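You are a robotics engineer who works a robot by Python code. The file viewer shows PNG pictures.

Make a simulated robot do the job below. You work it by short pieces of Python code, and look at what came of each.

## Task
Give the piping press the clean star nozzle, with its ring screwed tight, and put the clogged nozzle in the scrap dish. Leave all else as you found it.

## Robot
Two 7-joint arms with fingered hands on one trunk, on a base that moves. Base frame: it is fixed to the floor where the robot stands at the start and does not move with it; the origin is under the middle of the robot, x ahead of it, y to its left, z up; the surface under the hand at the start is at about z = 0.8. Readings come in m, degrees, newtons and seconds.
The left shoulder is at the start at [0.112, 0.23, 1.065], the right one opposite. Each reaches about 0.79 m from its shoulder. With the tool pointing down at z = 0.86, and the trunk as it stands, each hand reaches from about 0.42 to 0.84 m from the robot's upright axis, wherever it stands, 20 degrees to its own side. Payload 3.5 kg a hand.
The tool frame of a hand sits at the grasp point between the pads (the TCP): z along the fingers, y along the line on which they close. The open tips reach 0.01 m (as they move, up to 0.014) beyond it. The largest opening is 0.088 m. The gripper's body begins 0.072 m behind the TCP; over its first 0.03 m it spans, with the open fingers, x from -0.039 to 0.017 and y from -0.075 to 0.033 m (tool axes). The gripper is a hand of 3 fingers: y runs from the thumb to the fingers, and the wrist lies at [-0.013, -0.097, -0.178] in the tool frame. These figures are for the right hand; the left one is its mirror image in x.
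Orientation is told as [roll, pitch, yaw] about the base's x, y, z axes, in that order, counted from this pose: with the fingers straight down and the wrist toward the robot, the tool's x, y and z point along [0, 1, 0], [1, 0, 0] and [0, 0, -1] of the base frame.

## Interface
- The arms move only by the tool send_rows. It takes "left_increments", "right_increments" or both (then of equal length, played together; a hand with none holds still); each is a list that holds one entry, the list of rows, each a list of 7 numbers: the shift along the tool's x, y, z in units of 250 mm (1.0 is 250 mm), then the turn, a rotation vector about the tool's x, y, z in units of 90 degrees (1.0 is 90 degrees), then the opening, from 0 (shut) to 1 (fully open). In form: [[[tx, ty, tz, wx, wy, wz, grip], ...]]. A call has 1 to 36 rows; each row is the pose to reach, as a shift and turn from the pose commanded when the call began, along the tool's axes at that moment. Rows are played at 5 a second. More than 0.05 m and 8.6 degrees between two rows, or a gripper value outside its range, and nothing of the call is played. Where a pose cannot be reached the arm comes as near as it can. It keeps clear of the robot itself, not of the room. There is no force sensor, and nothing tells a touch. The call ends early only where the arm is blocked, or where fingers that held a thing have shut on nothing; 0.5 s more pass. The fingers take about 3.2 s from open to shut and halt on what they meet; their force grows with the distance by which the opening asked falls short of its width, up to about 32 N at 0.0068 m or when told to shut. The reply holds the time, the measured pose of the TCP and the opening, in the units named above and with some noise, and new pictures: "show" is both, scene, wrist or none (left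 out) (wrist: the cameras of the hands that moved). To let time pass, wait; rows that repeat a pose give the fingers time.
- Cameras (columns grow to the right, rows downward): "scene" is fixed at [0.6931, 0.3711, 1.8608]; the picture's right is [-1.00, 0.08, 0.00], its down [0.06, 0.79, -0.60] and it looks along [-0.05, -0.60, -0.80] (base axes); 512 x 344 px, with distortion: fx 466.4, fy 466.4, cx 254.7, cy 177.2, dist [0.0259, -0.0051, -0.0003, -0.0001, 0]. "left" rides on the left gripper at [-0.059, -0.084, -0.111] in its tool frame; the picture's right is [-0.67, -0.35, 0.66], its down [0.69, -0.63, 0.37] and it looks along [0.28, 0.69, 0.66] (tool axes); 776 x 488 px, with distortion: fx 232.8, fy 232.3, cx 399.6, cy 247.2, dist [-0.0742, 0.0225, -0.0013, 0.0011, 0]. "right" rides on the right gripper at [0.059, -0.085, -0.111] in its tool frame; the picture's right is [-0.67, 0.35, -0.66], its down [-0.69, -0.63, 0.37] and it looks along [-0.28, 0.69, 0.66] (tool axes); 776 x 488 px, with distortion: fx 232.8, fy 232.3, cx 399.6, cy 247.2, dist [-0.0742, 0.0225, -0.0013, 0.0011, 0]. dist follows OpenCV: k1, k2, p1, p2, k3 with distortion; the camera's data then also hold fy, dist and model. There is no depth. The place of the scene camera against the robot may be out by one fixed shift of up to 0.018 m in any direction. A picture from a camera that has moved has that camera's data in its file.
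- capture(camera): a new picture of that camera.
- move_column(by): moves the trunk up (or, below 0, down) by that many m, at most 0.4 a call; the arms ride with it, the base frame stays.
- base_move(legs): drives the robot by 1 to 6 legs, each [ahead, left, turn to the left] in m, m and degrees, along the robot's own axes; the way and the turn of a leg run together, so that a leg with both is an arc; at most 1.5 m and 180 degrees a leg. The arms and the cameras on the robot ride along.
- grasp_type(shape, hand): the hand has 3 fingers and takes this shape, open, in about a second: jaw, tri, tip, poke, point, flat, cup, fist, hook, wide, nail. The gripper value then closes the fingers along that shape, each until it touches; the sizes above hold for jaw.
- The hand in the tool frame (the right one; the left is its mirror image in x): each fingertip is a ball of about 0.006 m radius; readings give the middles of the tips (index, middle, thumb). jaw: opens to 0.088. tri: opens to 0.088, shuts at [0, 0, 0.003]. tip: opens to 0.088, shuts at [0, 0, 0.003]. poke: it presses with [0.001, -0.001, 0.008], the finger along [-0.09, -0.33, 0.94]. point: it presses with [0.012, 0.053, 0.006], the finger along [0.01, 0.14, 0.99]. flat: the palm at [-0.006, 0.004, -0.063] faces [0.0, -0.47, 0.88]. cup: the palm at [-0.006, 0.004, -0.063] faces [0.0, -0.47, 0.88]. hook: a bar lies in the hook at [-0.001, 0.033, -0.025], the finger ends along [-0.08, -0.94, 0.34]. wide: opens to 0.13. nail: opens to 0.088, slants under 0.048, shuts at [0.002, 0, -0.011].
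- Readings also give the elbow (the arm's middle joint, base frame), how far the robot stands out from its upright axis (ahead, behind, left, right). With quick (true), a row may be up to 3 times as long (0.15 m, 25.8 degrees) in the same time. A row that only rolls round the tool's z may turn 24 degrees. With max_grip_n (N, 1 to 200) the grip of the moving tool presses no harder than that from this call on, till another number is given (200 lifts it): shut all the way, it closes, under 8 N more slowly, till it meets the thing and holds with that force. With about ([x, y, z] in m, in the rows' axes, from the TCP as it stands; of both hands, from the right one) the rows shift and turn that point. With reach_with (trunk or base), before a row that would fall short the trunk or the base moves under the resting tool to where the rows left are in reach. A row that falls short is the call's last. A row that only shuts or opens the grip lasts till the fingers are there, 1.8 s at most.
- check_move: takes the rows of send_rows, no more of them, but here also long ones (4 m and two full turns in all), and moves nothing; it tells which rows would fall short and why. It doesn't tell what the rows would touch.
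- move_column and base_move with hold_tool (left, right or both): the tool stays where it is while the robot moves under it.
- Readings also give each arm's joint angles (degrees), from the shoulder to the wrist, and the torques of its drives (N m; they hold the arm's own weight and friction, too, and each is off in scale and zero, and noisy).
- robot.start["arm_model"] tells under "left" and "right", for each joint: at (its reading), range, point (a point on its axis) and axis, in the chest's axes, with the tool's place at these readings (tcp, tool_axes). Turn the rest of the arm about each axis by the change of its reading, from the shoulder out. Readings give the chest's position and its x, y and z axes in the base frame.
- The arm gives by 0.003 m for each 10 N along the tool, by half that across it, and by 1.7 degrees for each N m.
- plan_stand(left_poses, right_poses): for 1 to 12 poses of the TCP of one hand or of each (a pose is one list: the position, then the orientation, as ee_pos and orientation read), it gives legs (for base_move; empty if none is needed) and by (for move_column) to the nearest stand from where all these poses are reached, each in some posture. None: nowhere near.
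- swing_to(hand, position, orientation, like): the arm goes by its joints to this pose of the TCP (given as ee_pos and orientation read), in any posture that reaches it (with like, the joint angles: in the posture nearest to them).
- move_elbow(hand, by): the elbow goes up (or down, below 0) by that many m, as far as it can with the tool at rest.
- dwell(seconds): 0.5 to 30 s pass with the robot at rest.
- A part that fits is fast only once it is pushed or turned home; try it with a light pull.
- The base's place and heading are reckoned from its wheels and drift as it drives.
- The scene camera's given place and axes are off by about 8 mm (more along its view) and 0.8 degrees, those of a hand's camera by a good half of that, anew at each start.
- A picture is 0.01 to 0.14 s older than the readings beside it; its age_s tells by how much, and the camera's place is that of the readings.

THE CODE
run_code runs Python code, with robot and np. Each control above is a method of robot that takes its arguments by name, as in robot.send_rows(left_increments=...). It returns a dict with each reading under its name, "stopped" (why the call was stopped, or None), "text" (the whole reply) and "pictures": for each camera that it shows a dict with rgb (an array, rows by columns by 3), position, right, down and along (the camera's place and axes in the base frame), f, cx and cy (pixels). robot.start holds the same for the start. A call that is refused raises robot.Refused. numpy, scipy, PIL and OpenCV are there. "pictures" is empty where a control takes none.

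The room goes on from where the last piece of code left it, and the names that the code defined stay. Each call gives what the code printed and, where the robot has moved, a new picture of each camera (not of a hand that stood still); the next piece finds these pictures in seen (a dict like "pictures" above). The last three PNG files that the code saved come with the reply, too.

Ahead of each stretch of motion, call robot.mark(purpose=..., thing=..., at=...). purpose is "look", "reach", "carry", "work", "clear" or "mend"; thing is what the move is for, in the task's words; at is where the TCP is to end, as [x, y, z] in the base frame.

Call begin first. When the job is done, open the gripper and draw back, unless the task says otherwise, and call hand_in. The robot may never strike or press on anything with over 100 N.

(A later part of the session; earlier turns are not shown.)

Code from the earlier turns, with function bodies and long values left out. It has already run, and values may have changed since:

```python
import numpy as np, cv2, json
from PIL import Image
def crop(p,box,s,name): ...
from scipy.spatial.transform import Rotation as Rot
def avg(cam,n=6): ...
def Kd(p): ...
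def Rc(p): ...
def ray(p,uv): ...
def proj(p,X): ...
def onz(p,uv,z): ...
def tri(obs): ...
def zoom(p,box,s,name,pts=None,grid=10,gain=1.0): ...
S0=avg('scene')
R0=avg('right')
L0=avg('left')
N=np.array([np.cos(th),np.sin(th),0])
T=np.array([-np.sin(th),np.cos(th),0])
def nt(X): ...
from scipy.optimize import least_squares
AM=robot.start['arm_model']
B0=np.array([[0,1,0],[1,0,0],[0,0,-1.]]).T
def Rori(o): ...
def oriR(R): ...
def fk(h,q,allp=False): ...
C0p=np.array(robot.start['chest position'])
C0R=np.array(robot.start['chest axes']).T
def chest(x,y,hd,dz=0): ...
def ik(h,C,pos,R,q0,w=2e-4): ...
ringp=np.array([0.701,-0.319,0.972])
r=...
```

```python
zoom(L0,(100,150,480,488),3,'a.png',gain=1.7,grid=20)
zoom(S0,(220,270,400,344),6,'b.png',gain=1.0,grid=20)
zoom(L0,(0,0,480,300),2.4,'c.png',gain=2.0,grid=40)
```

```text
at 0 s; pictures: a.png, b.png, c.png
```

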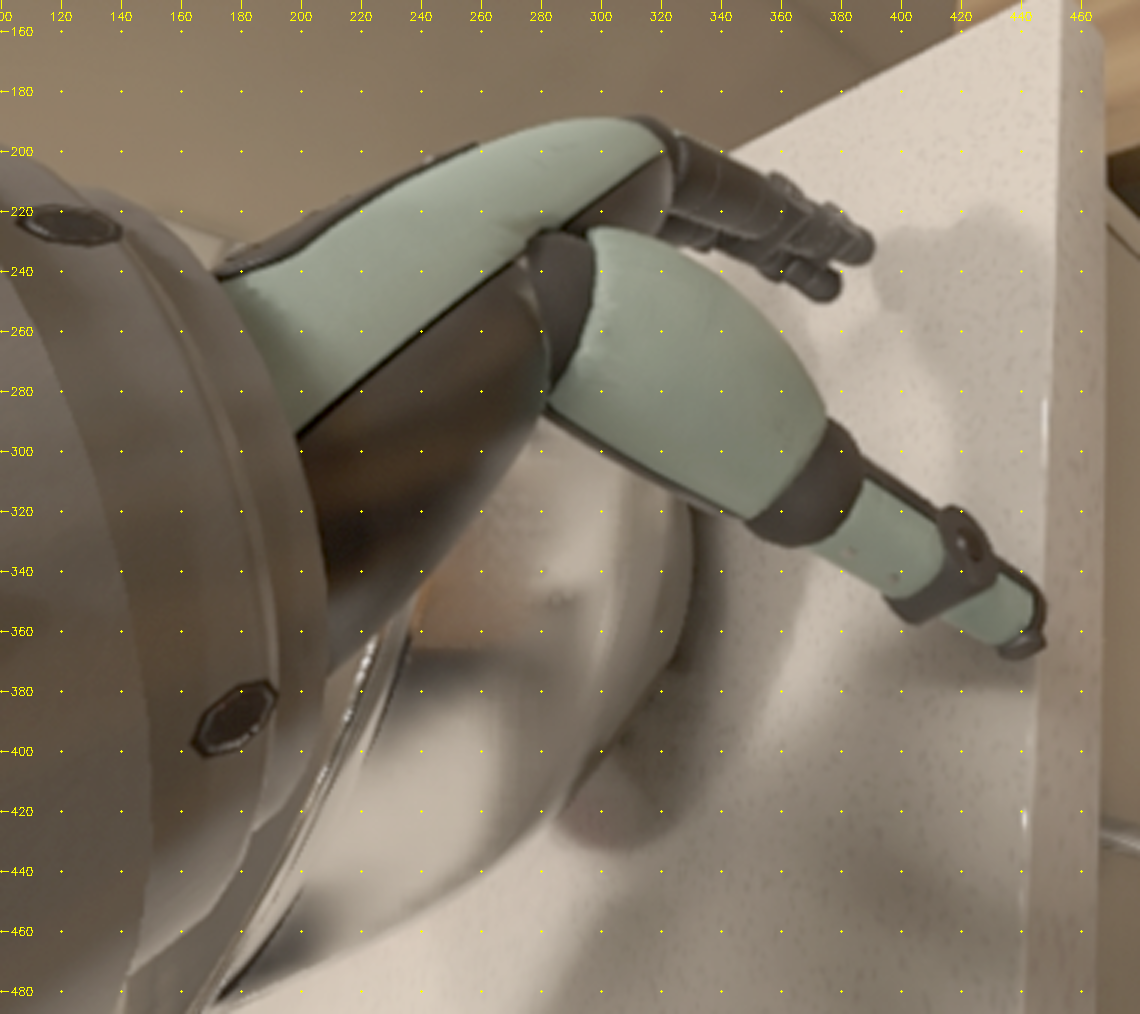

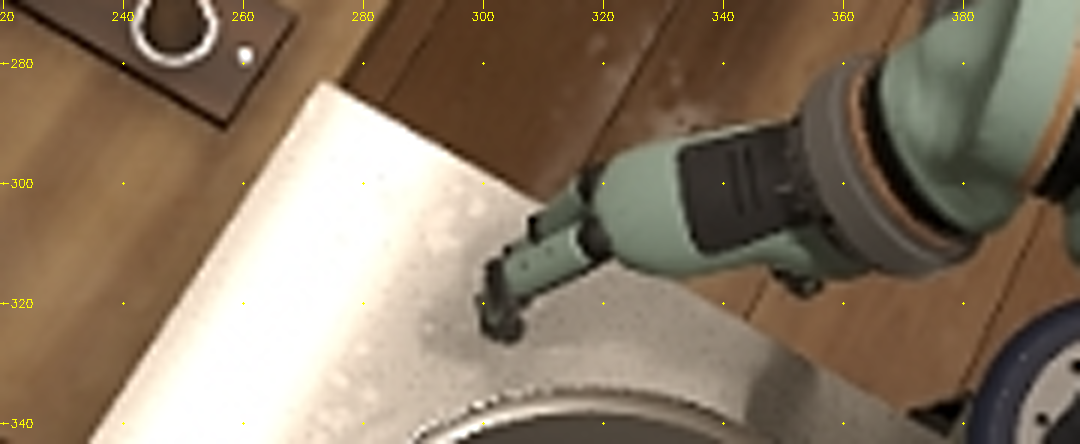

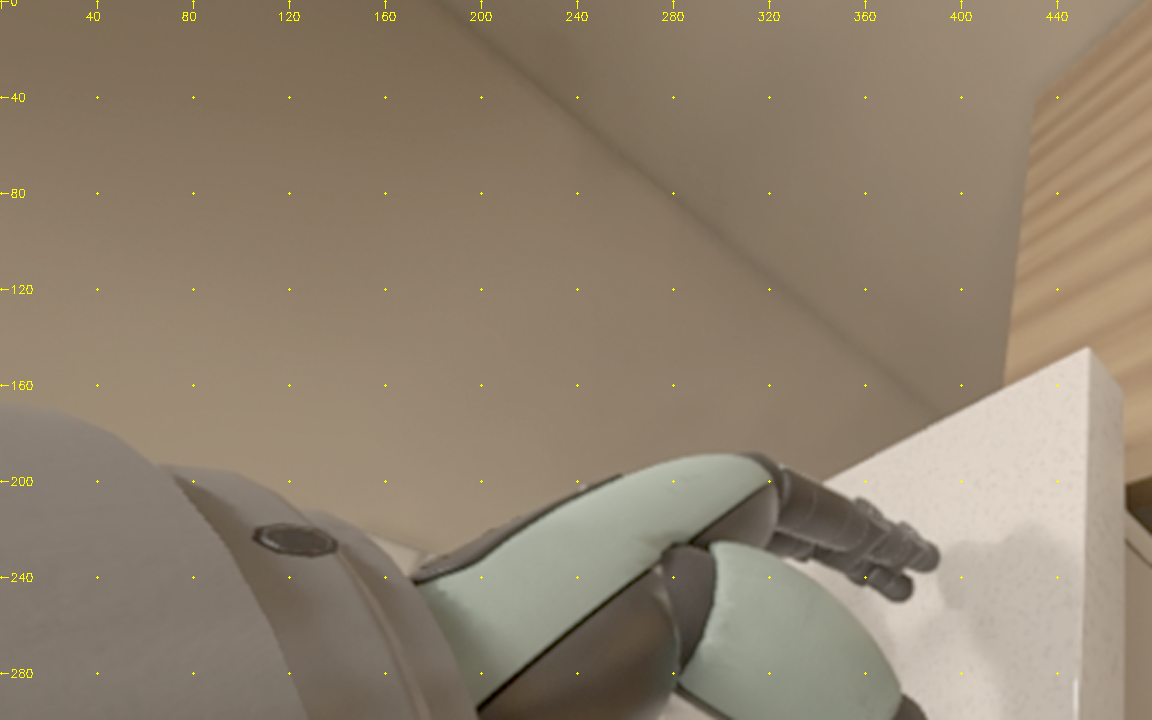

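```python
def fitcircle(obs,x0):
    def f(x): return [np.linalg.norm(onz(p,uv,x[2])[:2]-x[:2])-x[3] for p,uv in obs]
    s=least_squares(f,x0);return s.x.round(4),np.round(s.fun,4)
obs=[(S0,uv) for uv in [(289,343),(300,337),(315,334.5),(330,336),(345,343)]]+[(L0,uv) for uv in [(224,362),(215,388),(207,408),(190,440),(165,485)]]
print(fitcircle(obs,[0.55,0.19,0.99,0.1]))
print([onz(L0,uv,0.91).round(3) for uv in [(328,320),(330,340),(325,368),(305,395),(290,415)]])
print(proj(L0,[[0.5265+0.0496,0.0342-0.0047,0.9401-0.0021],[0.5265+0.0493,0.0342+0.0094,0.9401-0.0037],[0.5265-0.0498,0.0342+.0003,0.9391]]))
```

```text
(array([0.4243, 0.3039, 0.9344, 0.2595]), array([ 0.0263,  0.0206,  0.0072, -0.01  , -0.034 ,  0.0036, -0.0148,
       -0.0209, -0.0054,  0.0274]))
[array([0.591, 0.153, 0.91 ]), array([0.569, 0.155, 0.91 ]), array([0.547, 0.17 , 0.91 ]), array([0.538, 0.209, 0.91 ]), array([0.532, 0.24 , 0.91 ])]
[[389.74406278 239.37761537]
 [379.75583082 252.46596568]
 [445.16123625 364.73045033]]
at 0 s; pictures: none, as the robot has not moved
```

```python
from scipy.interpolate import PchipInterpolator
last=robot.start
CMD={}
GR={'left':1.0,'right':1.0}
def sync(h,r=None):
    r=r or last; CMD[h]=(np.array(r[h+'_ee_pos'],float),Rori(r[h+'_orientation']))
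sync('left');sync('right')
def path(h,wps,v=0.035,w=7.5,nmin=2,ease=True):
    """wps: list of (pos, ori or R, grip); smooth path from the commanded pose"""
    p0,R0_=CMD[h]
    X=[np.r_[p0,0,0,0,GR[h]]]
    for p,o,g in wps:
        R=o if np.ndim(o)==2 else Rori(o)
        X.append(np.r_[p,Rot.from_matrix(R0_.T@R).as_rotvec(degrees=True),X[-1][6] if g is None else g])
    X=np.array(X)
    d=np.maximum(np.maximum(np.linalg.norm(np.diff(X[:,:3],axis=0),axis=1)/v,np.linalg.norm(np.diff(X[:,3:6],axis=0),axis=1)/w),0.3)
    s=np.r_[0,np.cumsum(d)];f=PchipInterpolator(s,X)
    n=max(nmin,int(np.ceil(s[-1])))
    while True:
        u=np.linspace(0,1,n+1)
        if ease: u=0.5*u+0.5*(3*u**2-2*u**3)
        Y=f(u*s[-1])
        if np.linalg.norm(np.diff(Y[:,:3],axis=0),axis=1).max()<=v*1.12 and np.linalg.norm(np.diff(Y[:,3:6],axis=0),axis=1).max()<=w*1.08: break
        n+=1
    return [list(map(float,np.r_[R0_.T@(y[:3]-p0)/0.25,y[3:6]/90,np.clip(y[6],0,1)])) for y in Y[1:]]
def rep(r,hs=('left','right')):
    print('t',r.get('t'),'stopped',r['stopped'])
    for h in hs:
        print(h,r[h+'_ee_pos'],r[h+'_orientation'],'w',r[h+'_width'],'elbow',r[h+'_elbow'],'\n  q',r[h+'_joint angles'],'\n  tau',r[h+'_joint torques'],'\n  tips',r[h+'_fingertips'],'\n  cmd',CMD[h][0].round(4),oriR(CMD[h][1]).round(1))
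LOG=[]
def play(left=None,right=None,quiet=False,**kw):
    global last
    rows={h:list(x) for h,x in (('left',left),('right',right)) if x}
    n=max(len(x) for x in rows.values())
    for x in rows.values(): x+= [x[-1]]*(n-len(x))
    r=robot.send_rows(**{h+'_increments':[x] for h,x in rows.items()},**kw)
    last=r;LOG.append(r)
    for h,x in rows.items():
        p,R=CMD[h];y=np.array(x[-1])
        CMD[h]=(p+R@y[:3]*0.25,R@Rot.from_rotvec(y[3:6]*90,degrees=True).as_matrix());GR[h]=y[6]
        if r['stopped']: sync(h)
    if r['stopped']: print(r['text'])
    elif not quiet: rep(r,rows.keys())
    return r
def check(left=None,right=None):
    print(robot.check_move(**{h+'_increments':[x] for h,x in (('left',left),('right',right)) if x})['text'])
print(fitcircle(obs,[0.585,0.205,1.0,0.115]))
rows=path('left',[([0.55,0.0,1.0],[0,0,-10],1),([0.68,-0.06,1.05],[0,0,-65],0.6)])
print(len(rows));check(left=rows)
```

```text
(array([0.5668, 0.1791, 1.0141, 0.085 ]), array([ 0.0002,  0.    , -0.0008,  0.0002,  0.0004, -0.0002,  0.0006,
        0.0008, -0.0019,  0.0005]))
11
left hand would fall short: row 11 (row 11: the arm is stretched; short by 0.003 m and 1.0 degrees; no clear posture reaches the last pose from here; it does with the base 0.1 m ahead and 0.0 to the left; it does with the tool turned by [-5.0, -14.0, 0.0] degrees about the base axes; with reach_with the robot looks for a place from which the rows are in reach)
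left fingertips at the last pose, as now bent (base frame): [[0.695, -0.105, 1.05], [0.708, -0.1, 1.049], [0.657, -0.013, 1.051]]
at 0 s; pictures: scene
```

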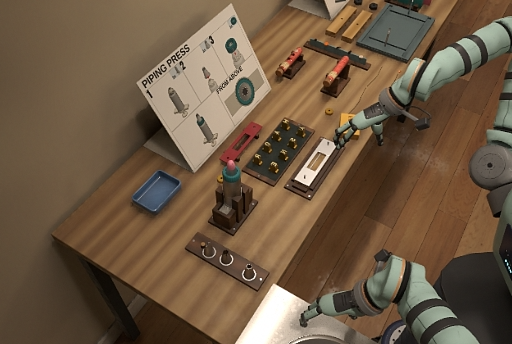

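```python
b=N*0.26-T*0.02
q=np.array(AM['left']['at'])
for s in np.linspace(0,1,6):
    C=chest(b[0]*s,b[1]*s,-25*s)
    q,e=ik('left',C,[0.655,-0.055,1.05],Rori([0,0,-55]),q);print(q.round(0),round(e,4),(C[1]@fk('left',q,True)[2][3]+C[0]).round(2))
rows=path('left',[([0.55,0.0,1.0],[0,0,-10],1),([0.655,-0.055,1.05],[0,0,-55],0.55)])
t=robot.check_move(left_increments=[rows])['text'];print(t)
if e<0.002 and 'short' not in t:
    robot.mark(purpose='reach',thing='clogged nozzle',at=[0.655,-0.055,1.05])
    play(left=rows)
```

```text
[120.  28. -68.  48. 125. -82.  16.] 0.0001 [0.4  0.21 1.15]
[116.  50. -70.  78. 123. -79.  29.] 0.0 [0.45 0.26 1.15]
[114.  68. -69.  98. 124. -78.  37.] 0.0 [0.48 0.28 1.16]
[113.  86. -68. 114. 126. -78.  40.] 0.0 [0.5  0.29 1.16]
[113. 105. -67. 127. 132. -78.  40.] 0.0 [0.5  0.29 1.16]
[116. 125. -67. 137. 141. -80.  36.] 0.0 [0.48 0.27 1.14]
every row is in reach
left fingertips at the last pose, as now bent (base frame): [[0.678, -0.096, 1.05], [0.69, -0.089, 1.049], [0.625, -0.013, 1.051]]
t 2.6 stopped None
left [0.655, -0.0534, 1.0509] [0.0, 0.0, -54.9] w 0.0469 elbow [0.4019, 0.2218, 1.1564] 
  q [121.6, 29.9, -72.6, 50.0, 128.4, -79.9, 15.9] 
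  tau [22.82, 5.53, 4.24, -0.13, -0.08, 0.28, 0.05] 
  tips [[-0.0046, 0.0302, 0.0029], [0.0092, 0.0302, 0.003], [-0.0008, -0.0297, 0.0019]] 
  cmd [ 0.655 -0.055  1.05 ] [  0.   0. -55.]
at 3 s; pictures: scene, left
```

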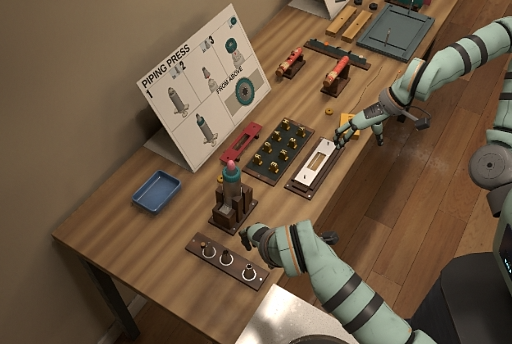

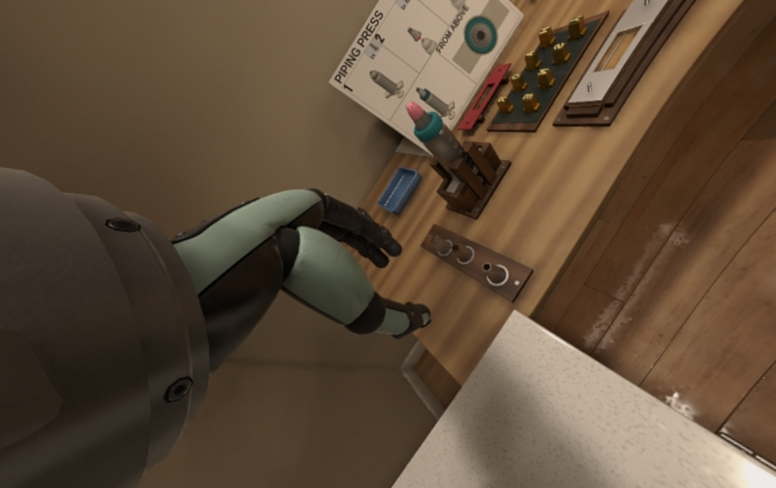

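```python
def snap(h,n=5):
    p=avg(h,n)
    if h!='scene':
        p['tcp']=np.array(last[h+'_ee_pos']);p['R']=Rori(last[h+'_orientation']);p['tips']=np.array(last[h+'_fingertips'])
    p['cam']=h
    return p
for p,h in ((L0,'left'),(R0,'right')):
    s=robot.start;p['tcp']=np.array(s[h+'_ee_pos']);p['R']=Rori(s[h+'_orientation']);p['tips']=np.array(s[h+'_fingertips']);p['cam']=h
S0['cam']='scene'
L1=snap('left');S1=snap('scene')
robot.mark(purpose='reach',thing='ring of the piping press',at=[0.41,-0.64,1.03])
r=robot.base_move(legs=[[0.225,-0.116,-25]],hold_tool='left');last=r;print(r['text'])
sync('left');sync('right')
```

```text
t: 8.3
left_ee_pos: [0.6514, -0.0524, 1.0506]
left_orientation: [0.3, -0.1, -55.0]
left_width: 0.0481
left_shape: jaw
left_fingertips: [[-0.0046, 0.0302, 0.0029], [0.0092, 0.0302, 0.003], [0.0, -0.0312, 0.0016]]
left_joint angles: [123.5, 123.3, -74.2, 136.4, 139.7, -82.1, 38.0]
left_joint torques: [3.55, -1.95, 4.49, -2.12, -0.05, 0.16, 0.07]
left_elbow: [0.4813, 0.2817, 1.1375]
right_ee_pos: [0.4116, -0.636, 1.0305]
right_orientation: [0.0, 0.2, -25.0]
right_width: 0.0878
right_shape: jaw
right_fingertips: [[0.0047, 0.0491, 0.0022], [-0.0087, 0.0506, 0.0031], [-0.0007, -0.0501, 0.0015]]
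right_joint angles: [56.1, 144.7, -29.2, 134.2, 131.9, -50.5, 45.0]
right_joint torques: [2.56, 5.5, 3.45, -4.02, -0.03, 0.24, 0.01]
right_elbow: [0.0347, -0.572, 1.2556]
trunk travel left (down, up): [-0.133, 0.322]
robot x, y, heading: [0.1929, -0.1632, -25.1]
stands out: [0.467, 0.264, 0.597, 0.514]
chest position: [0.2395, -0.1803, 1.0469]
chest axes: [[0.8726, -0.4065, -0.2709], [0.4222, 0.9065, -0.0004], [0.2457, -0.114, 0.9626]]
at 8 s; pictures: scene, right, left
```

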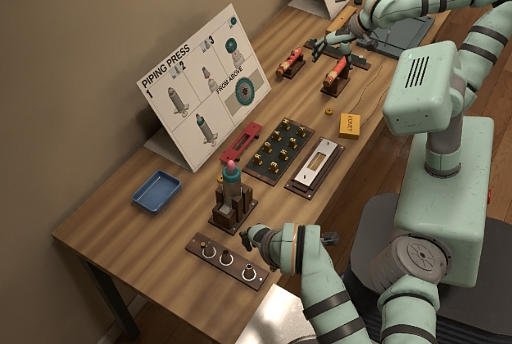

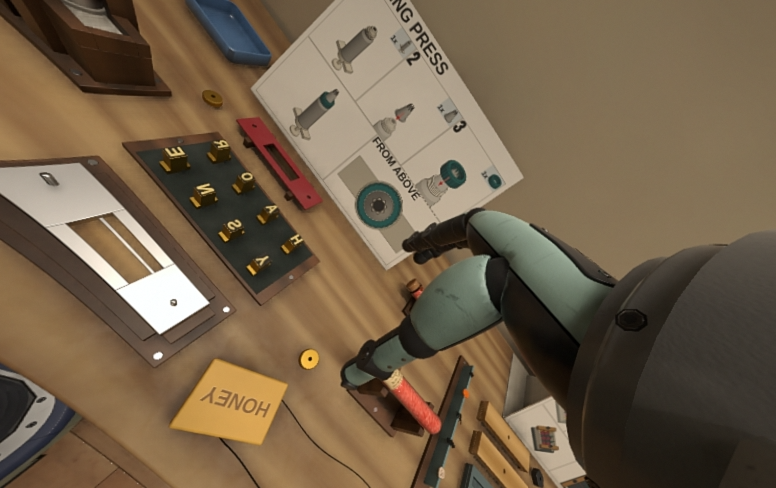

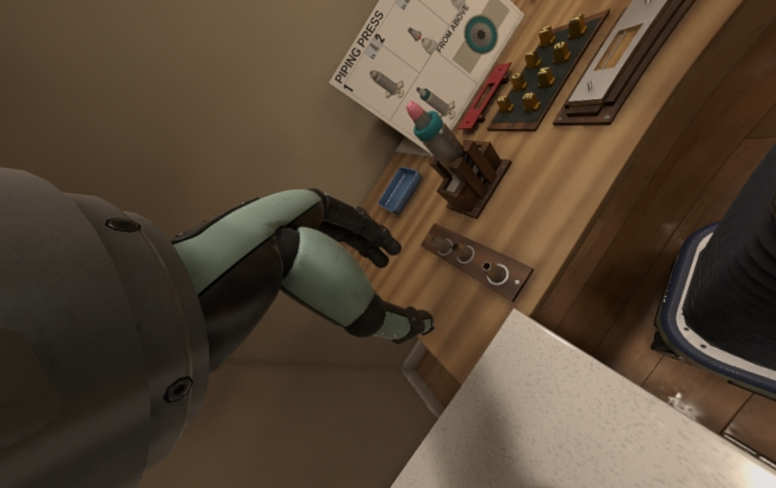

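```python
R1=snap('right');L2=snap('left');S2=snap('scene')
src=np.float32([[352,-30],[524,178],[387,269],[251,90]])
a=cv2.warpAffine(R1['rgb'],cv2.getRotationMatrix2D((385,125),55,4.2)+np.array([[0,0,250],[0,0,300]]),(1250,850),flags=cv2.INTER_CUBIC)
Image.fromarray(np.clip(a*1.3,0,255).astype(np.uint8)).save('a.png')
rows=path('right',[([0.655,-0.32,1.065],[0,0,-45],0.85)])
t=robot.check_move(right_increments=[rows])['text'];print(len(rows),t)
if 'short' not in t:
    robot.mark(purpose='reach',thing='ring of the piping press',at=[0.655,-0.32,1.065])
    play(right=rows);R2=snap('right');L3=snap('left');S3=snap('scene')
```

```text
13 right hand would fall short: row 8, 9, 10, 11, 12, 13 (row 8: joint 2 at its end (1 is at the shoulder); short by 0.037 m and 2.0 degrees; another posture of the arm reaches the last pose; with reach_with the robot looks for a place from which the rows are in reach)
right fingertips at the last pose, as now bent (base frame): [[0.691, -0.35, 1.065], [0.682, -0.361, 1.064], [0.618, -0.284, 1.066]]
at 8 s; pictures: scene, a.png
```

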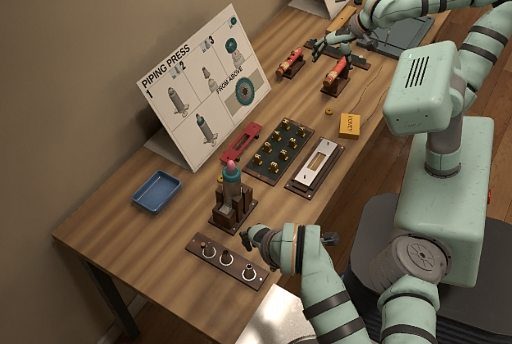

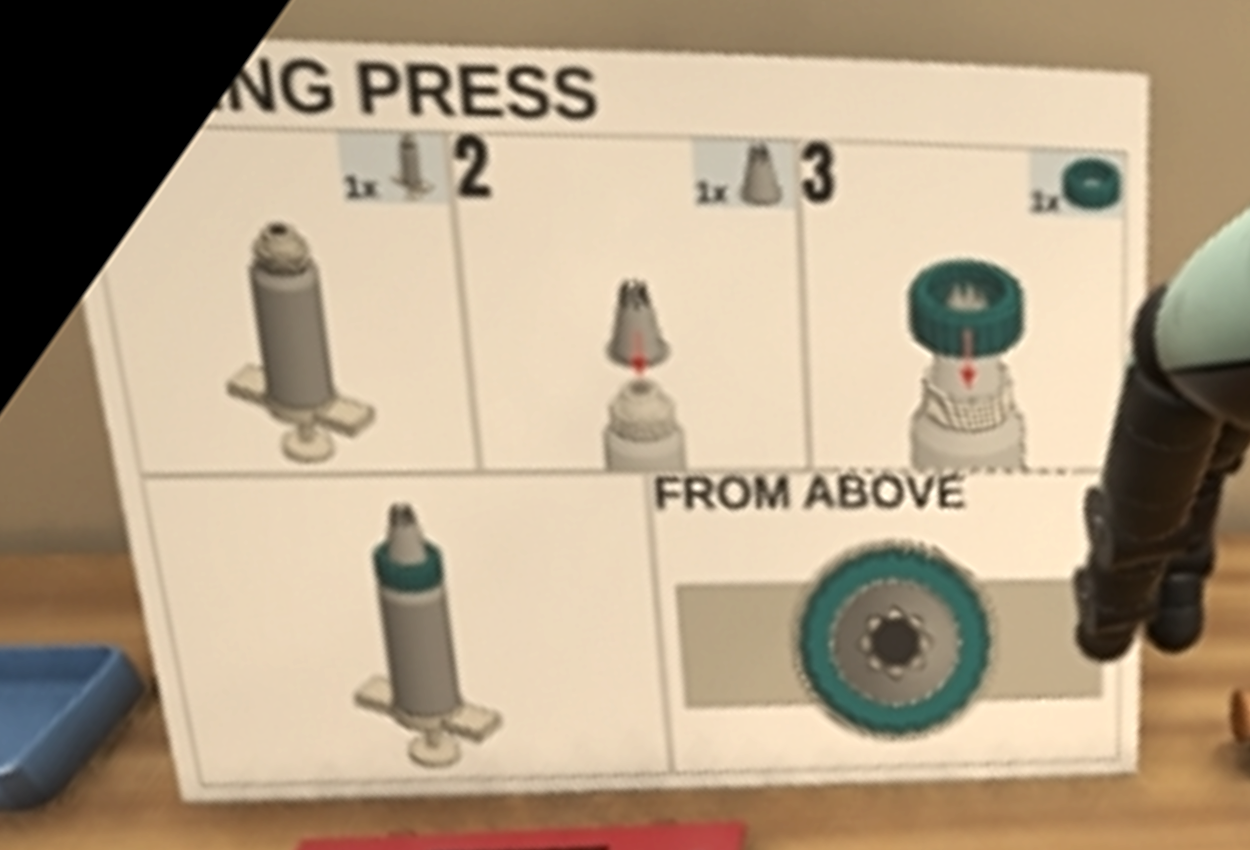

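```python
def Cnow(): return np.array(last['chest position']),np.array(last['chest axes']).T
q=np.array(last['right_joint angles'])
p0,Rr=CMD['right']
for y in rows:
    y=np.array(y);q,e=ik('right',Cnow(),p0+Rr@y[:3]*.25,Rr@Rot.from_rotvec(y[3:6]*90,degrees=True).as_matrix(),q)
    print(q.round(0),round(e,4),(Cnow()[1]@fk('right',q,True)[2][3]+Cnow()[0]).round(2))
for wp in [[([0.56,-0.58,1.05],[0,0,-25],1),([0.655,-0.32,1.065],[0,0,-45],0.85)],
           [([0.58,-0.52,1.05],[0,0,-10],1),([0.655,-0.32,1.065],[0,0,-45],0.85)],
           [([0.655,-0.32,1.065],[0,0,-20],0.85)],
           [([0.58,-0.62,1.04],[0,0,-25],1),([0.66,-0.48,1.06],[0,0,-30],1),([0.655,-0.32,1.065],[0,0,-45],0.85)]]:
    rr=path('right',wp);print(len(rr));check(right=rr)
```

```text
[ 51. 144. -22. 134. 130. -51.  51.] 0.0 [ 0.05 -0.57  1.26]
[ 45. 144. -13. 134. 129. -52.  59.] 0.0 [ 0.07 -0.57  1.27]
[ 36. 144.  -1. 134. 128. -54.  69.] 0.0 [ 0.09 -0.57  1.28]
[ 26. 144.  13. 132. 127. -58.  80.] 0.0 [ 0.11 -0.58  1.29]
[ 13. 144.  30. 129. 126. -66.  92.] 0.0 [ 0.15 -0.58  1.29]
[ -5. 144.  52. 124. 125. -78. 105.] 0.0001 [ 0.19 -0.6   1.27]
[ -38.  144.   90.  120.  123. -102.  121.] 0.0081 [ 0.25 -0.63  1.22]
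[-38. 144.  90. 121. 120. -96. 121.] 0.0369 [ 0.25 -0.63  1.22]
[-38. 144.  90. 121. 117. -90. 122.] 0.0647 [ 0.25 -0.63  1.22]
[-38. 144.  90. 121. 114. -85. 122.] 0.0907 [ 0.25 -0.63  1.22]
[-39. 144.  90. 121. 112. -81. 123.] 0.114 [ 0.25 -0.63  1.22]
[-39. 144.  90. 122. 110. -78. 124.] 0.1336 [ 0.25 -0.63  1.22]
[-39. 144.  90. 122. 108. -75. 124.] 0.1486 [ 0.26 -0.63  1.22]
14
right hand would fall short: row 9, 10, 11, 12, 13, 14 (row 9: joint 2 at its end (1 is at the shoulder); short by 0.039 m and 2.0 degrees; another posture of the arm reaches the last pose; with reach_with the robot looks for a place from which the rows are in reach)
right fingertips at the last pose, as now bent (base frame): [[0.691, -0.35, 1.065], [0.682, -0.361, 1.064], [0.618, -0.284, 1.066]]
13
right hand would fall short: row 8, 9, 10, 11, 12, 13 (row 8: joint 2 at its end (1 is at the shoulder); short by 0.01 m and 1.0 degrees; another posture of the arm reaches the last pose; with reach_with the robot looks for a place from which the rows are in reach)
right fingertips at the last pose, as now bent (base frame): [[0.691, -0.35, 1.065], [0.682, -0.361, 1.064], [0.618, -0.284, 1.066]]
13
right hand would fall short: row 8, 9, 10, 11, 12, 13 (row 8: joint 2 at its end (1 is at the shoulder); short by 0.015 m and 0.0 degrees; another posture of the arm reaches the last pose; with reach_with the robot looks for a place from which the rows are in reach)
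right fingertips at the last pose, as now bent (base frame): [[0.701, -0.331, 1.065], [0.697, -0.345, 1.064], [0.606, -0.302, 1.065]]
19
every row is in reach
right fingertips at the last pose, as now bent (base frame): [[0.691, -0.35, 1.065], [0.682, -0.361, 1.064], [0.618, -0.284, 1.066]]
at 8 s; pictures: scene
```

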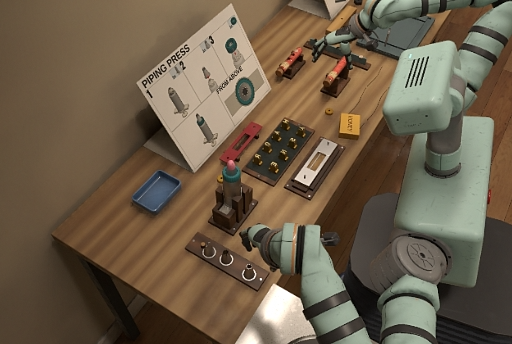

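```python
qs=np.array(last['right_joint angles']);C=Cnow()
qg,e=ik('right',C,[0.655,-0.32,1.065],Rori([0,0,-45]),np.array([135,40,-100,100,120,-95,135.]));print(qg.round(0),e)
for s in np.linspace(0,1,11):
    t,R,Pp=fk('right',qs+(qg-qs)*s,True);print((C[1]@t+C[0]).round(3),oriR(C[1]@R).round(0),(C[1]@Pp[3]+C[0]).round(2))
q=qs.copy()
for y in rr:
    y=np.array(y);q,e=ik('right',Cnow(),p0+Rr@y[:3]*.25,Rr@Rot.from_rotvec(y[3:6]*90,degrees=True).as_matrix(),q)
    print(q.round(0),round(e,4),(Cnow()[1]@fk('right',q,True)[2][3]+Cnow()[0]).round(2))
print('card',tri([(S2,(136,82)),(L2,(330,80))]),tri([(S2,(231,3)),(R1,(524,178))]),tri([(S2,(194,172)),(R1,(251,90))]),tri([(S2,(271,88)),(R1,(387,269)),(L2,(523,15))]))
```

```text
[ 150.   33.  -97.   92.  133. -104.  137.] 1.4890733818454908e-05
[ 0.41  -0.633  1.032] [  0.   0. -25.] [ 0.03 -0.57  1.25]
[ 0.433 -0.633  1.036] [ 13.   0. -29.] [ 0.04 -0.62  1.21]
[ 0.463 -0.623  1.036] [ 23.   4. -30.] [ 0.06 -0.66  1.18]
[ 0.499 -0.602  1.036] [ 30.   9. -30.] [ 0.1  -0.69  1.15]
[ 0.535 -0.57   1.037] [ 34.  14. -28.] [ 0.16 -0.7   1.14]
[ 0.569 -0.528  1.04 ] [ 34.  19. -26.] [ 0.22 -0.71  1.14]
[ 0.597 -0.48   1.043] [ 30.  22. -27.] [ 0.27 -0.69  1.16]
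[ 0.619 -0.432  1.046] [ 23.  23. -30.] [ 0.33 -0.66  1.18]
[ 0.634 -0.387  1.049] [ 14.  20. -35.] [ 0.37 -0.61  1.22]
[ 0.645 -0.35   1.054] [  6.  12. -40.] [ 0.39 -0.55  1.25]
[ 0.655 -0.32   1.065] [  0.  -0. -45.] [ 0.4  -0.48  1.28]
[ 49. 142. -23. 131. 130. -51.  48.] 0.0 [ 0.06 -0.58  1.26]
[ 40. 141. -14. 128. 129. -50.  51.] 0.0 [ 0.08 -0.59  1.26]
[ 29. 142.  -5. 124. 129. -48.  52.] 0.0 [ 0.1  -0.59  1.27]
[ 20. 144.   3. 119. 130. -46.  52.] 0.0 [ 0.13 -0.59  1.28]
[ 10. 144.  12. 114. 129. -48.  55.] 0.0 [ 0.16 -0.59  1.28]
[  1. 144.  22. 109. 127. -51.  57.] 0.0 [ 0.18 -0.6   1.27]
[ -8. 144.  32. 104. 126. -55.  60.] 0.0 [ 0.2  -0.61  1.26]
[-18. 144.  44. 100. 123. -61.  65.] 0.0 [ 0.22 -0.62  1.25]
[-34. 144.  68.  96. 118. -74.  75.] 0.0001 [ 0.25 -0.63  1.22]
[-50. 144.  90.  98. 111. -84.  85.] 0.016 [ 0.27 -0.65  1.19]
[-49. 144.  90. 102. 108. -81.  90.] 0.0376 [ 0.27 -0.65  1.19]
[-47. 144.  90. 106. 107. -79.  95.] 0.055 [ 0.27 -0.65  1.2 ]
[-46. 144.  90. 109. 107. -79. 100.] 0.0684 [ 0.26 -0.64  1.2 ]
[-45. 144.  90. 112. 106. -78. 105.] 0.0828 [ 0.26 -0.64  1.21]
[-43. 144.  90. 115. 106. -77. 110.] 0.0977 [ 0.26 -0.64  1.21]
[-42. 144.  90. 117. 107. -77. 114.] 0.1125 [ 0.26 -0.64  1.21]
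[-41. 144.  90. 119. 107. -76. 118.] 0.1263 [ 0.26 -0.64  1.22]
[-40. 144.  90. 121. 108. -76. 121.] 0.1385 [ 0.26 -0.64  1.22]
[-39. 144.  90. 122. 108. -75. 124.] 0.1486 [ 0.26 -0.63  1.22]
card (array([ 0.9225, -0.5522,  1.0682]), array([0.0009, 0.0009])) (array([ 0.6692, -0.8835,  1.0655]), array([0.0005, 0.0005])) (array([ 0.8045, -0.4624,  0.7999]), array([0.0014, 0.0014])) (array([ 0.5542, -0.7935,  0.8082]), array([0.0034, 0.0017, 0.0048]))
at 8 s; pictures: none, as the robot has not moved
```

```python
robot.mark(purpose='reach',thing='ring of the piping press',at=[0.65,-0.32,1.075])
r=robot.swing_to(hand='right',position=[0.65,-0.32,1.075],orientation=[0,0,-45],like=[142,33,-92,93,133,-100,135]);last=r
CMD['right']=(np.array([0.65,-0.32,1.075]),Rori([0,0,-45]))
print(r['text'])
R2=snap('right');L3=snap('left');S3=snap('scene')
```

```text
t: 11.9
left_ee_pos: [0.6515, -0.0511, 1.0506]
left_orientation: [0.1, 0.0, -54.9]
left_width: 0.0481
left_shape: jaw
left_fingertips: [[-0.0046, 0.0302, 0.0029], [0.0092, 0.0302, 0.003], [0.0, -0.0312, 0.0016]]
left_joint angles: [123.7, 123.4, -74.0, 136.5, 139.9, -82.3, 38.3]
left_joint torques: [3.98, -1.94, 4.21, -2.1, -0.17, 0.16, -0.01]
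left_elbow: [0.4813, 0.2817, 1.1375]
right_ee_pos: [0.6491, -0.3196, 1.0749]
right_orientation: [0.1, -0.1, -44.8]
right_width: 0.0879
right_shape: jaw
right_fingertips: [[0.0047, 0.0491, 0.0022], [-0.0087, 0.0506, 0.0031], [-0.0007, -0.0501, 0.0015]]
right_joint angles: [151.8, 34.2, -96.5, 93.1, 134.6, -105.5, 138.0]
right_joint torques: [11.62, 5.08, 3.82, -3.95, -0.32, -0.15, 0.02]
right_elbow: [0.3871, -0.4822, 1.2881]
trunk travel left (down, up): [-0.133, 0.322]
robot x, y, heading: [0.1928, -0.1631, -25.1]
stands out: [0.544, 0.264, 0.599, 0.291]
chest position: [0.2408, -0.1808, 1.0462]
chest axes: [[0.8723, -0.4066, -0.2718], [0.4221, 0.9066, -0.0016], [0.247, -0.1133, 0.9624]]
at 12 s; pictures: scene, right
```

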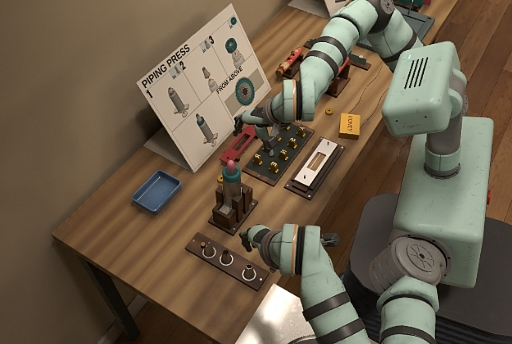

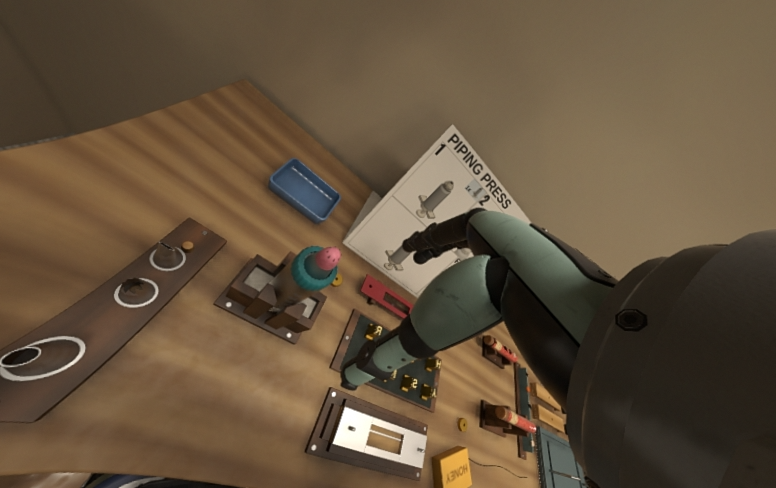

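```python
zoom(R2,(190,210,380,400),6,'a.png',gain=1.5,pts=proj(R2,R2['tcp']+R2['tips']@R2['R'].T))
zoom(R2,(330,110,480,280),7,'b.png',gain=1.5,pts=proj(R2,R2['tcp']+R2['tips']@R2['R'].T))
zoom(R2,(295,360,485,488),6,'c.png',gain=1.5)
```

```text
at 12 s; pictures: a.png, b.png, c.png
```

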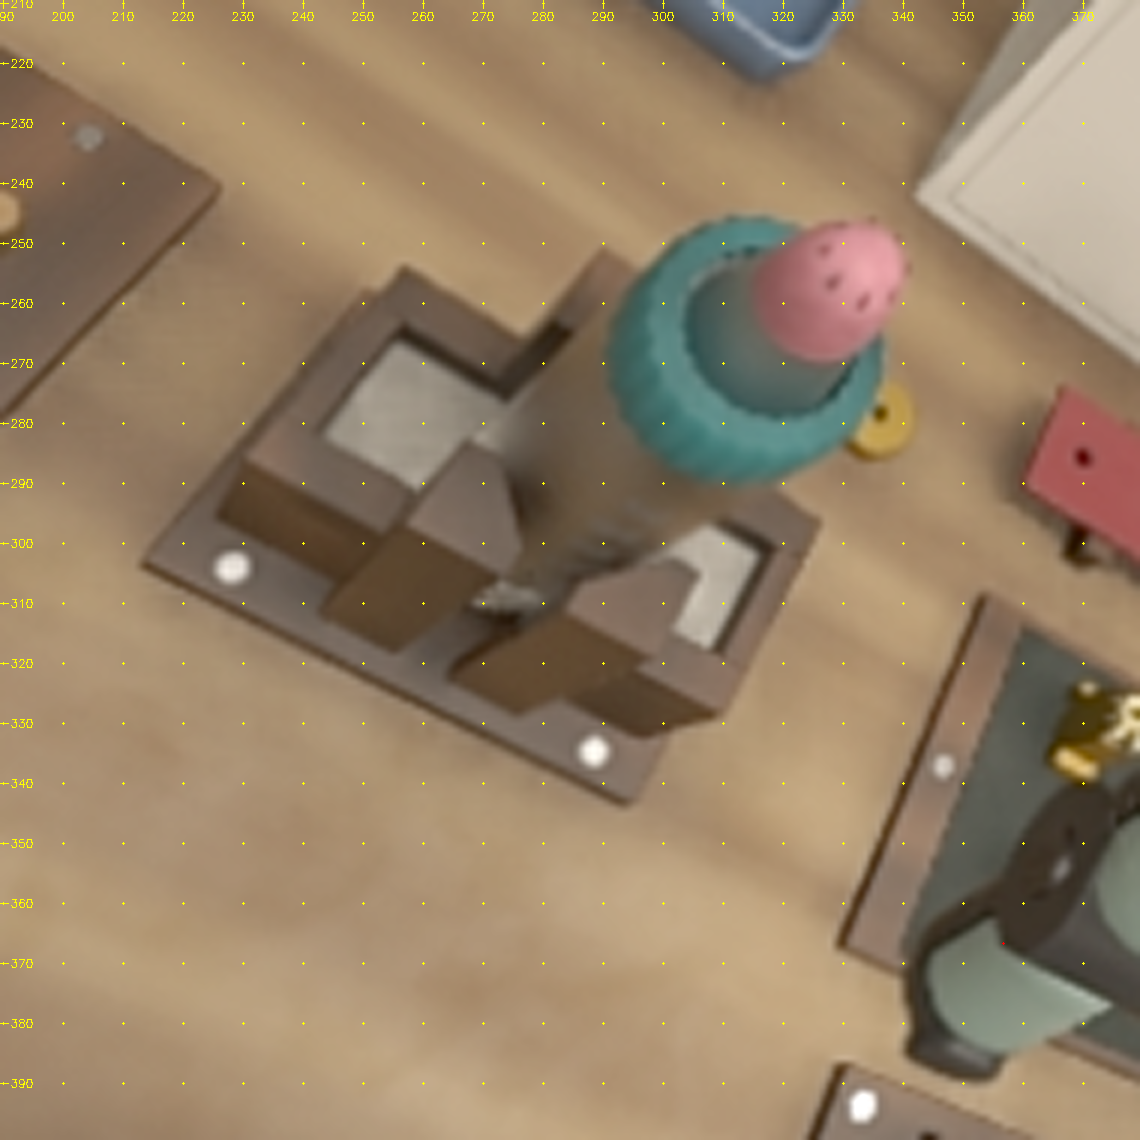

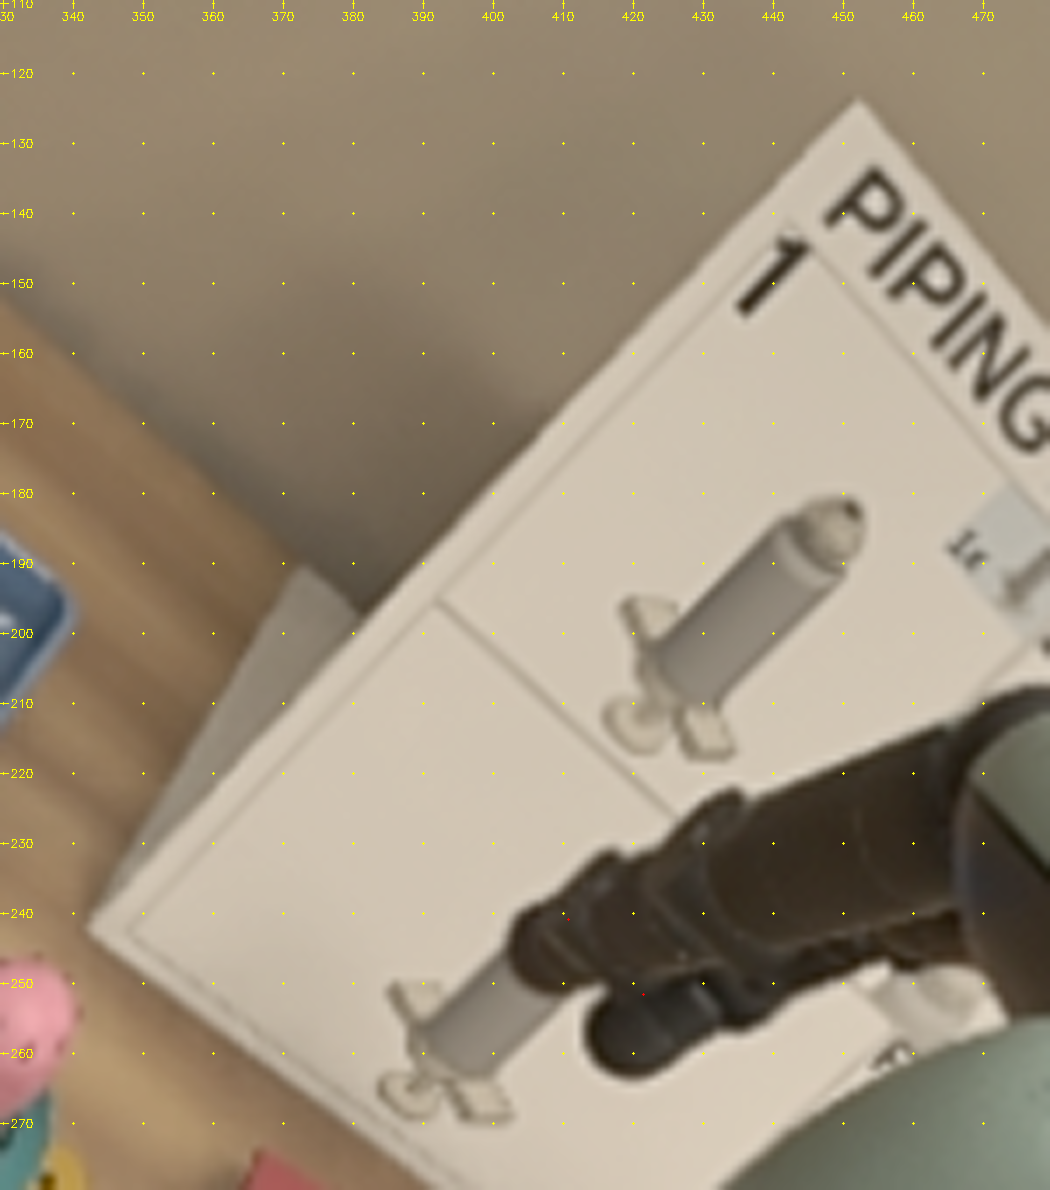

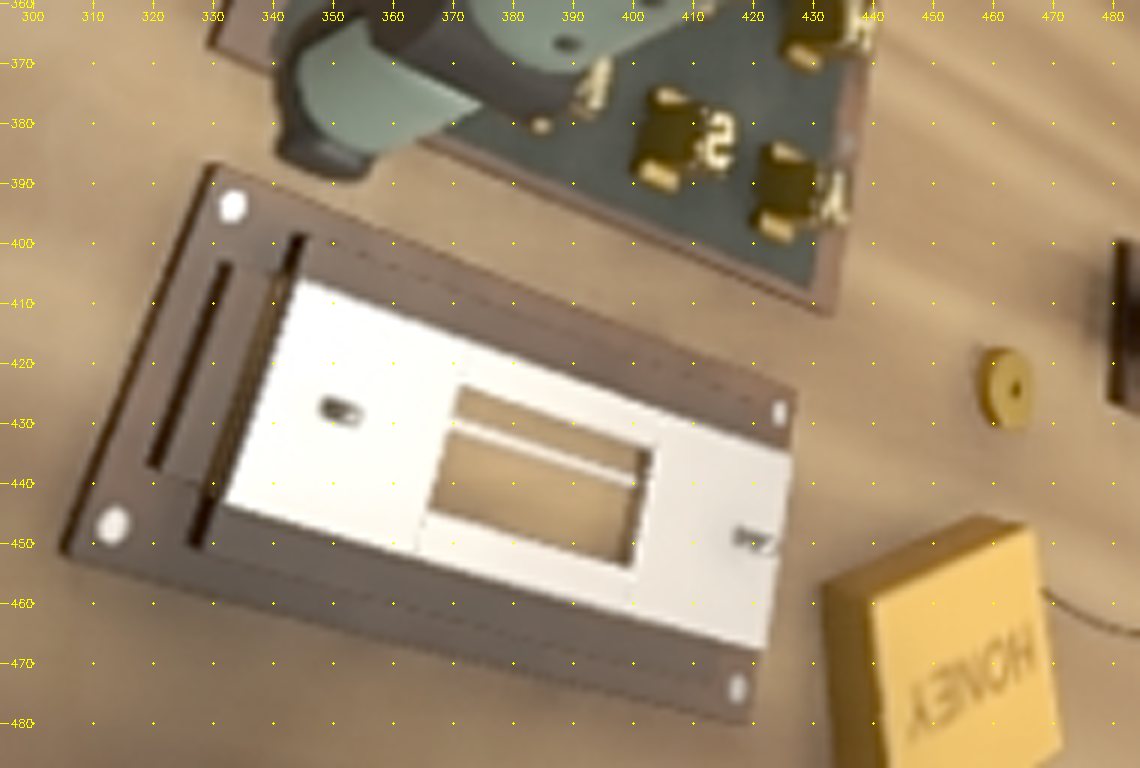

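```python
zoom(L3,(360,215,540,345),7,'a.png',gain=1.5,pts=proj(L3,L3['tcp']+L3['tips']@L3['R'].T))
zoom(L3,(395,90,625,230),5.5,'b.png',gain=1.5)
zoom(S2,(245,95,365,205),9,'c.png',gain=1.3)
```

```text
at 12 s; pictures: a.png, b.png, c.png
```

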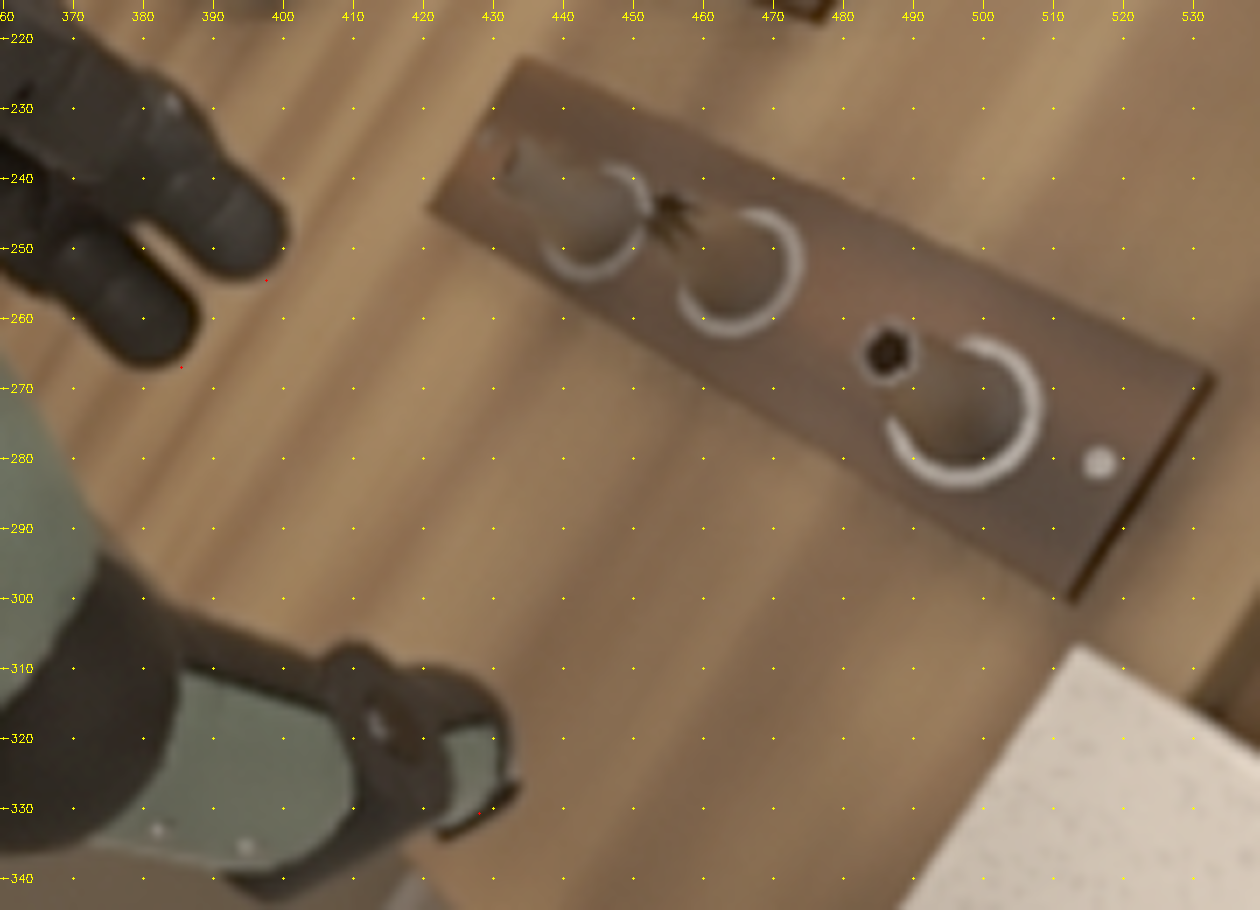

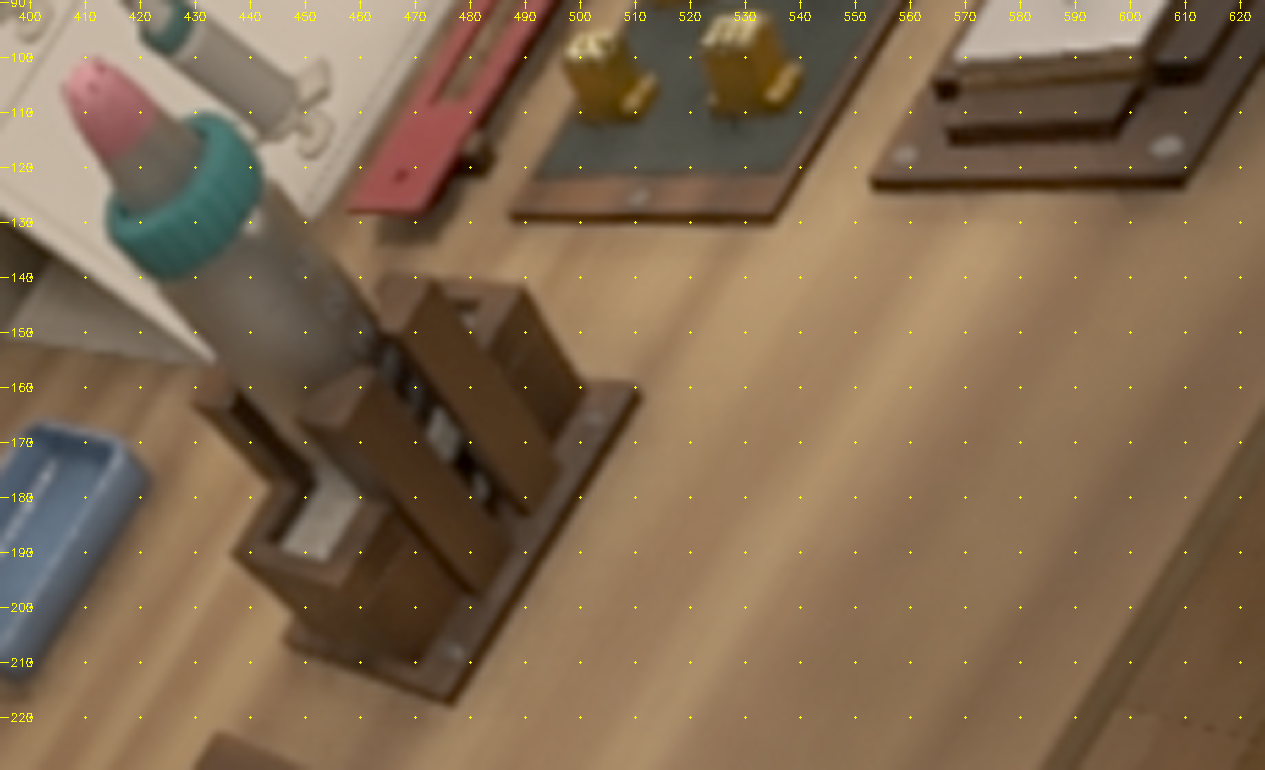

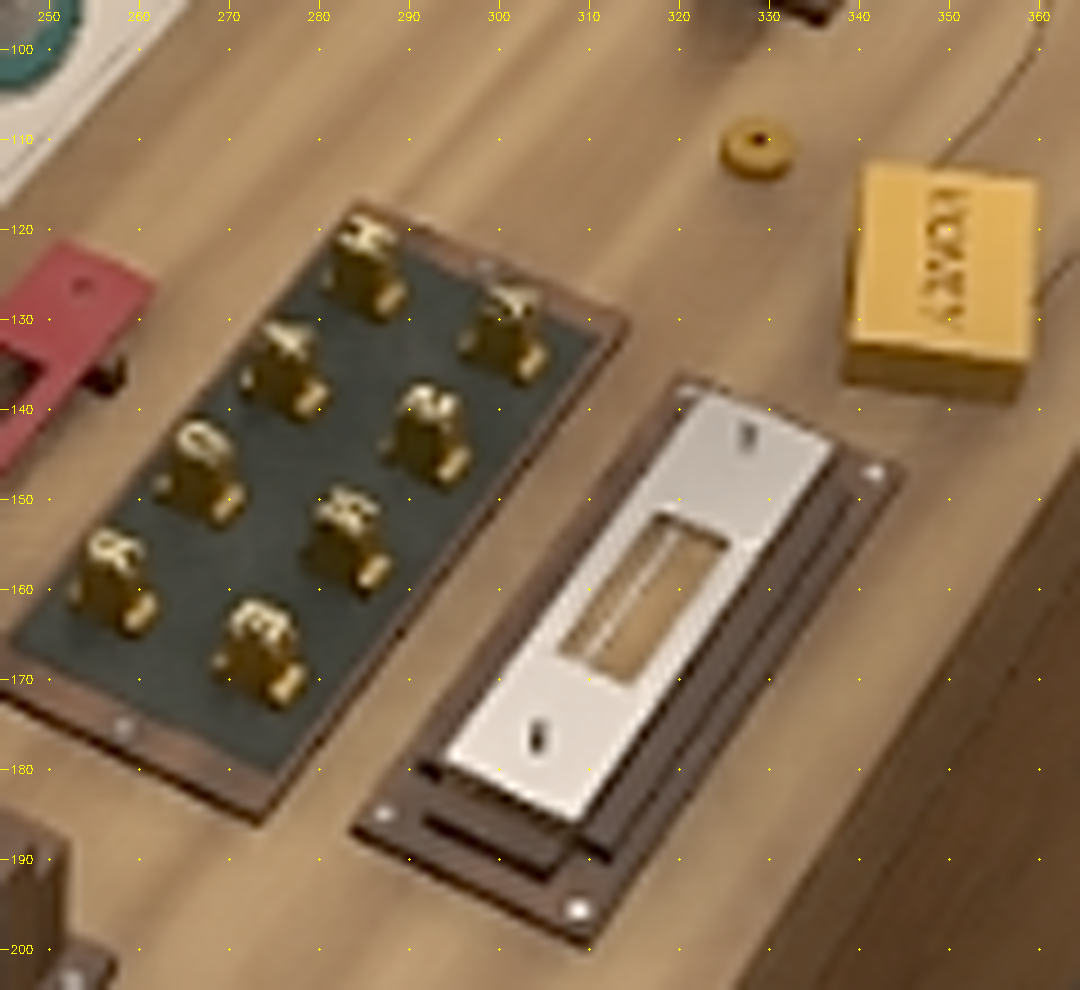

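```python
zoom(R1,(70,80,330,380),4,'a.png',gain=1.3,grid=20)
zoom(R0,(315,225,470,470),5,'b.png',gain=1.5)
zoom(L0,(340,130,470,270),7,'c.png',gain=1.3)
print(S0['position'],S2['position'],S0['along'],S2['along'])
for p in (R0,R1,R2,L0,L1,L2,L3):
    print((p['R'].T@(p['position']-p['tcp'])).round(4),(p['R'].T@p['along']).round(4),(p['R'].T@p['right']).round(4))
```

```text
[0.6931 0.3711 1.8608] [0.6931 0.3711 1.8608] [-0.0455 -0.6029 -0.7965] [-0.0455 -0.6029 -0.7965]
[ 0.0603 -0.0857 -0.1109] [-0.2856  0.695   0.6599] [-0.6681  0.3494 -0.657 ]
[ 0.0589 -0.0858 -0.1103] [-0.285   0.6954  0.6598] [-0.67    0.3479 -0.6558]
[ 0.0593 -0.0843 -0.1113] [-0.2854  0.6941  0.6609] [-0.6703  0.3483 -0.6554]
[-0.0578 -0.0841 -0.1119] [0.2845 0.6938 0.6616] [-0.6707 -0.349   0.6544]
[-0.0586 -0.0846 -0.1114] [0.2834 0.6945 0.6613] [-0.6691 -0.3509  0.6551]
[-0.0569 -0.0847 -0.1102] [0.285  0.6945 0.6606] [-0.6718 -0.3468  0.6546]
[-0.0582 -0.0858 -0.1103] [0.2863 0.6964 0.6581] [-0.6684 -0.347   0.6579]
at 12 s; pictures: a.png, b.png, c.png
```

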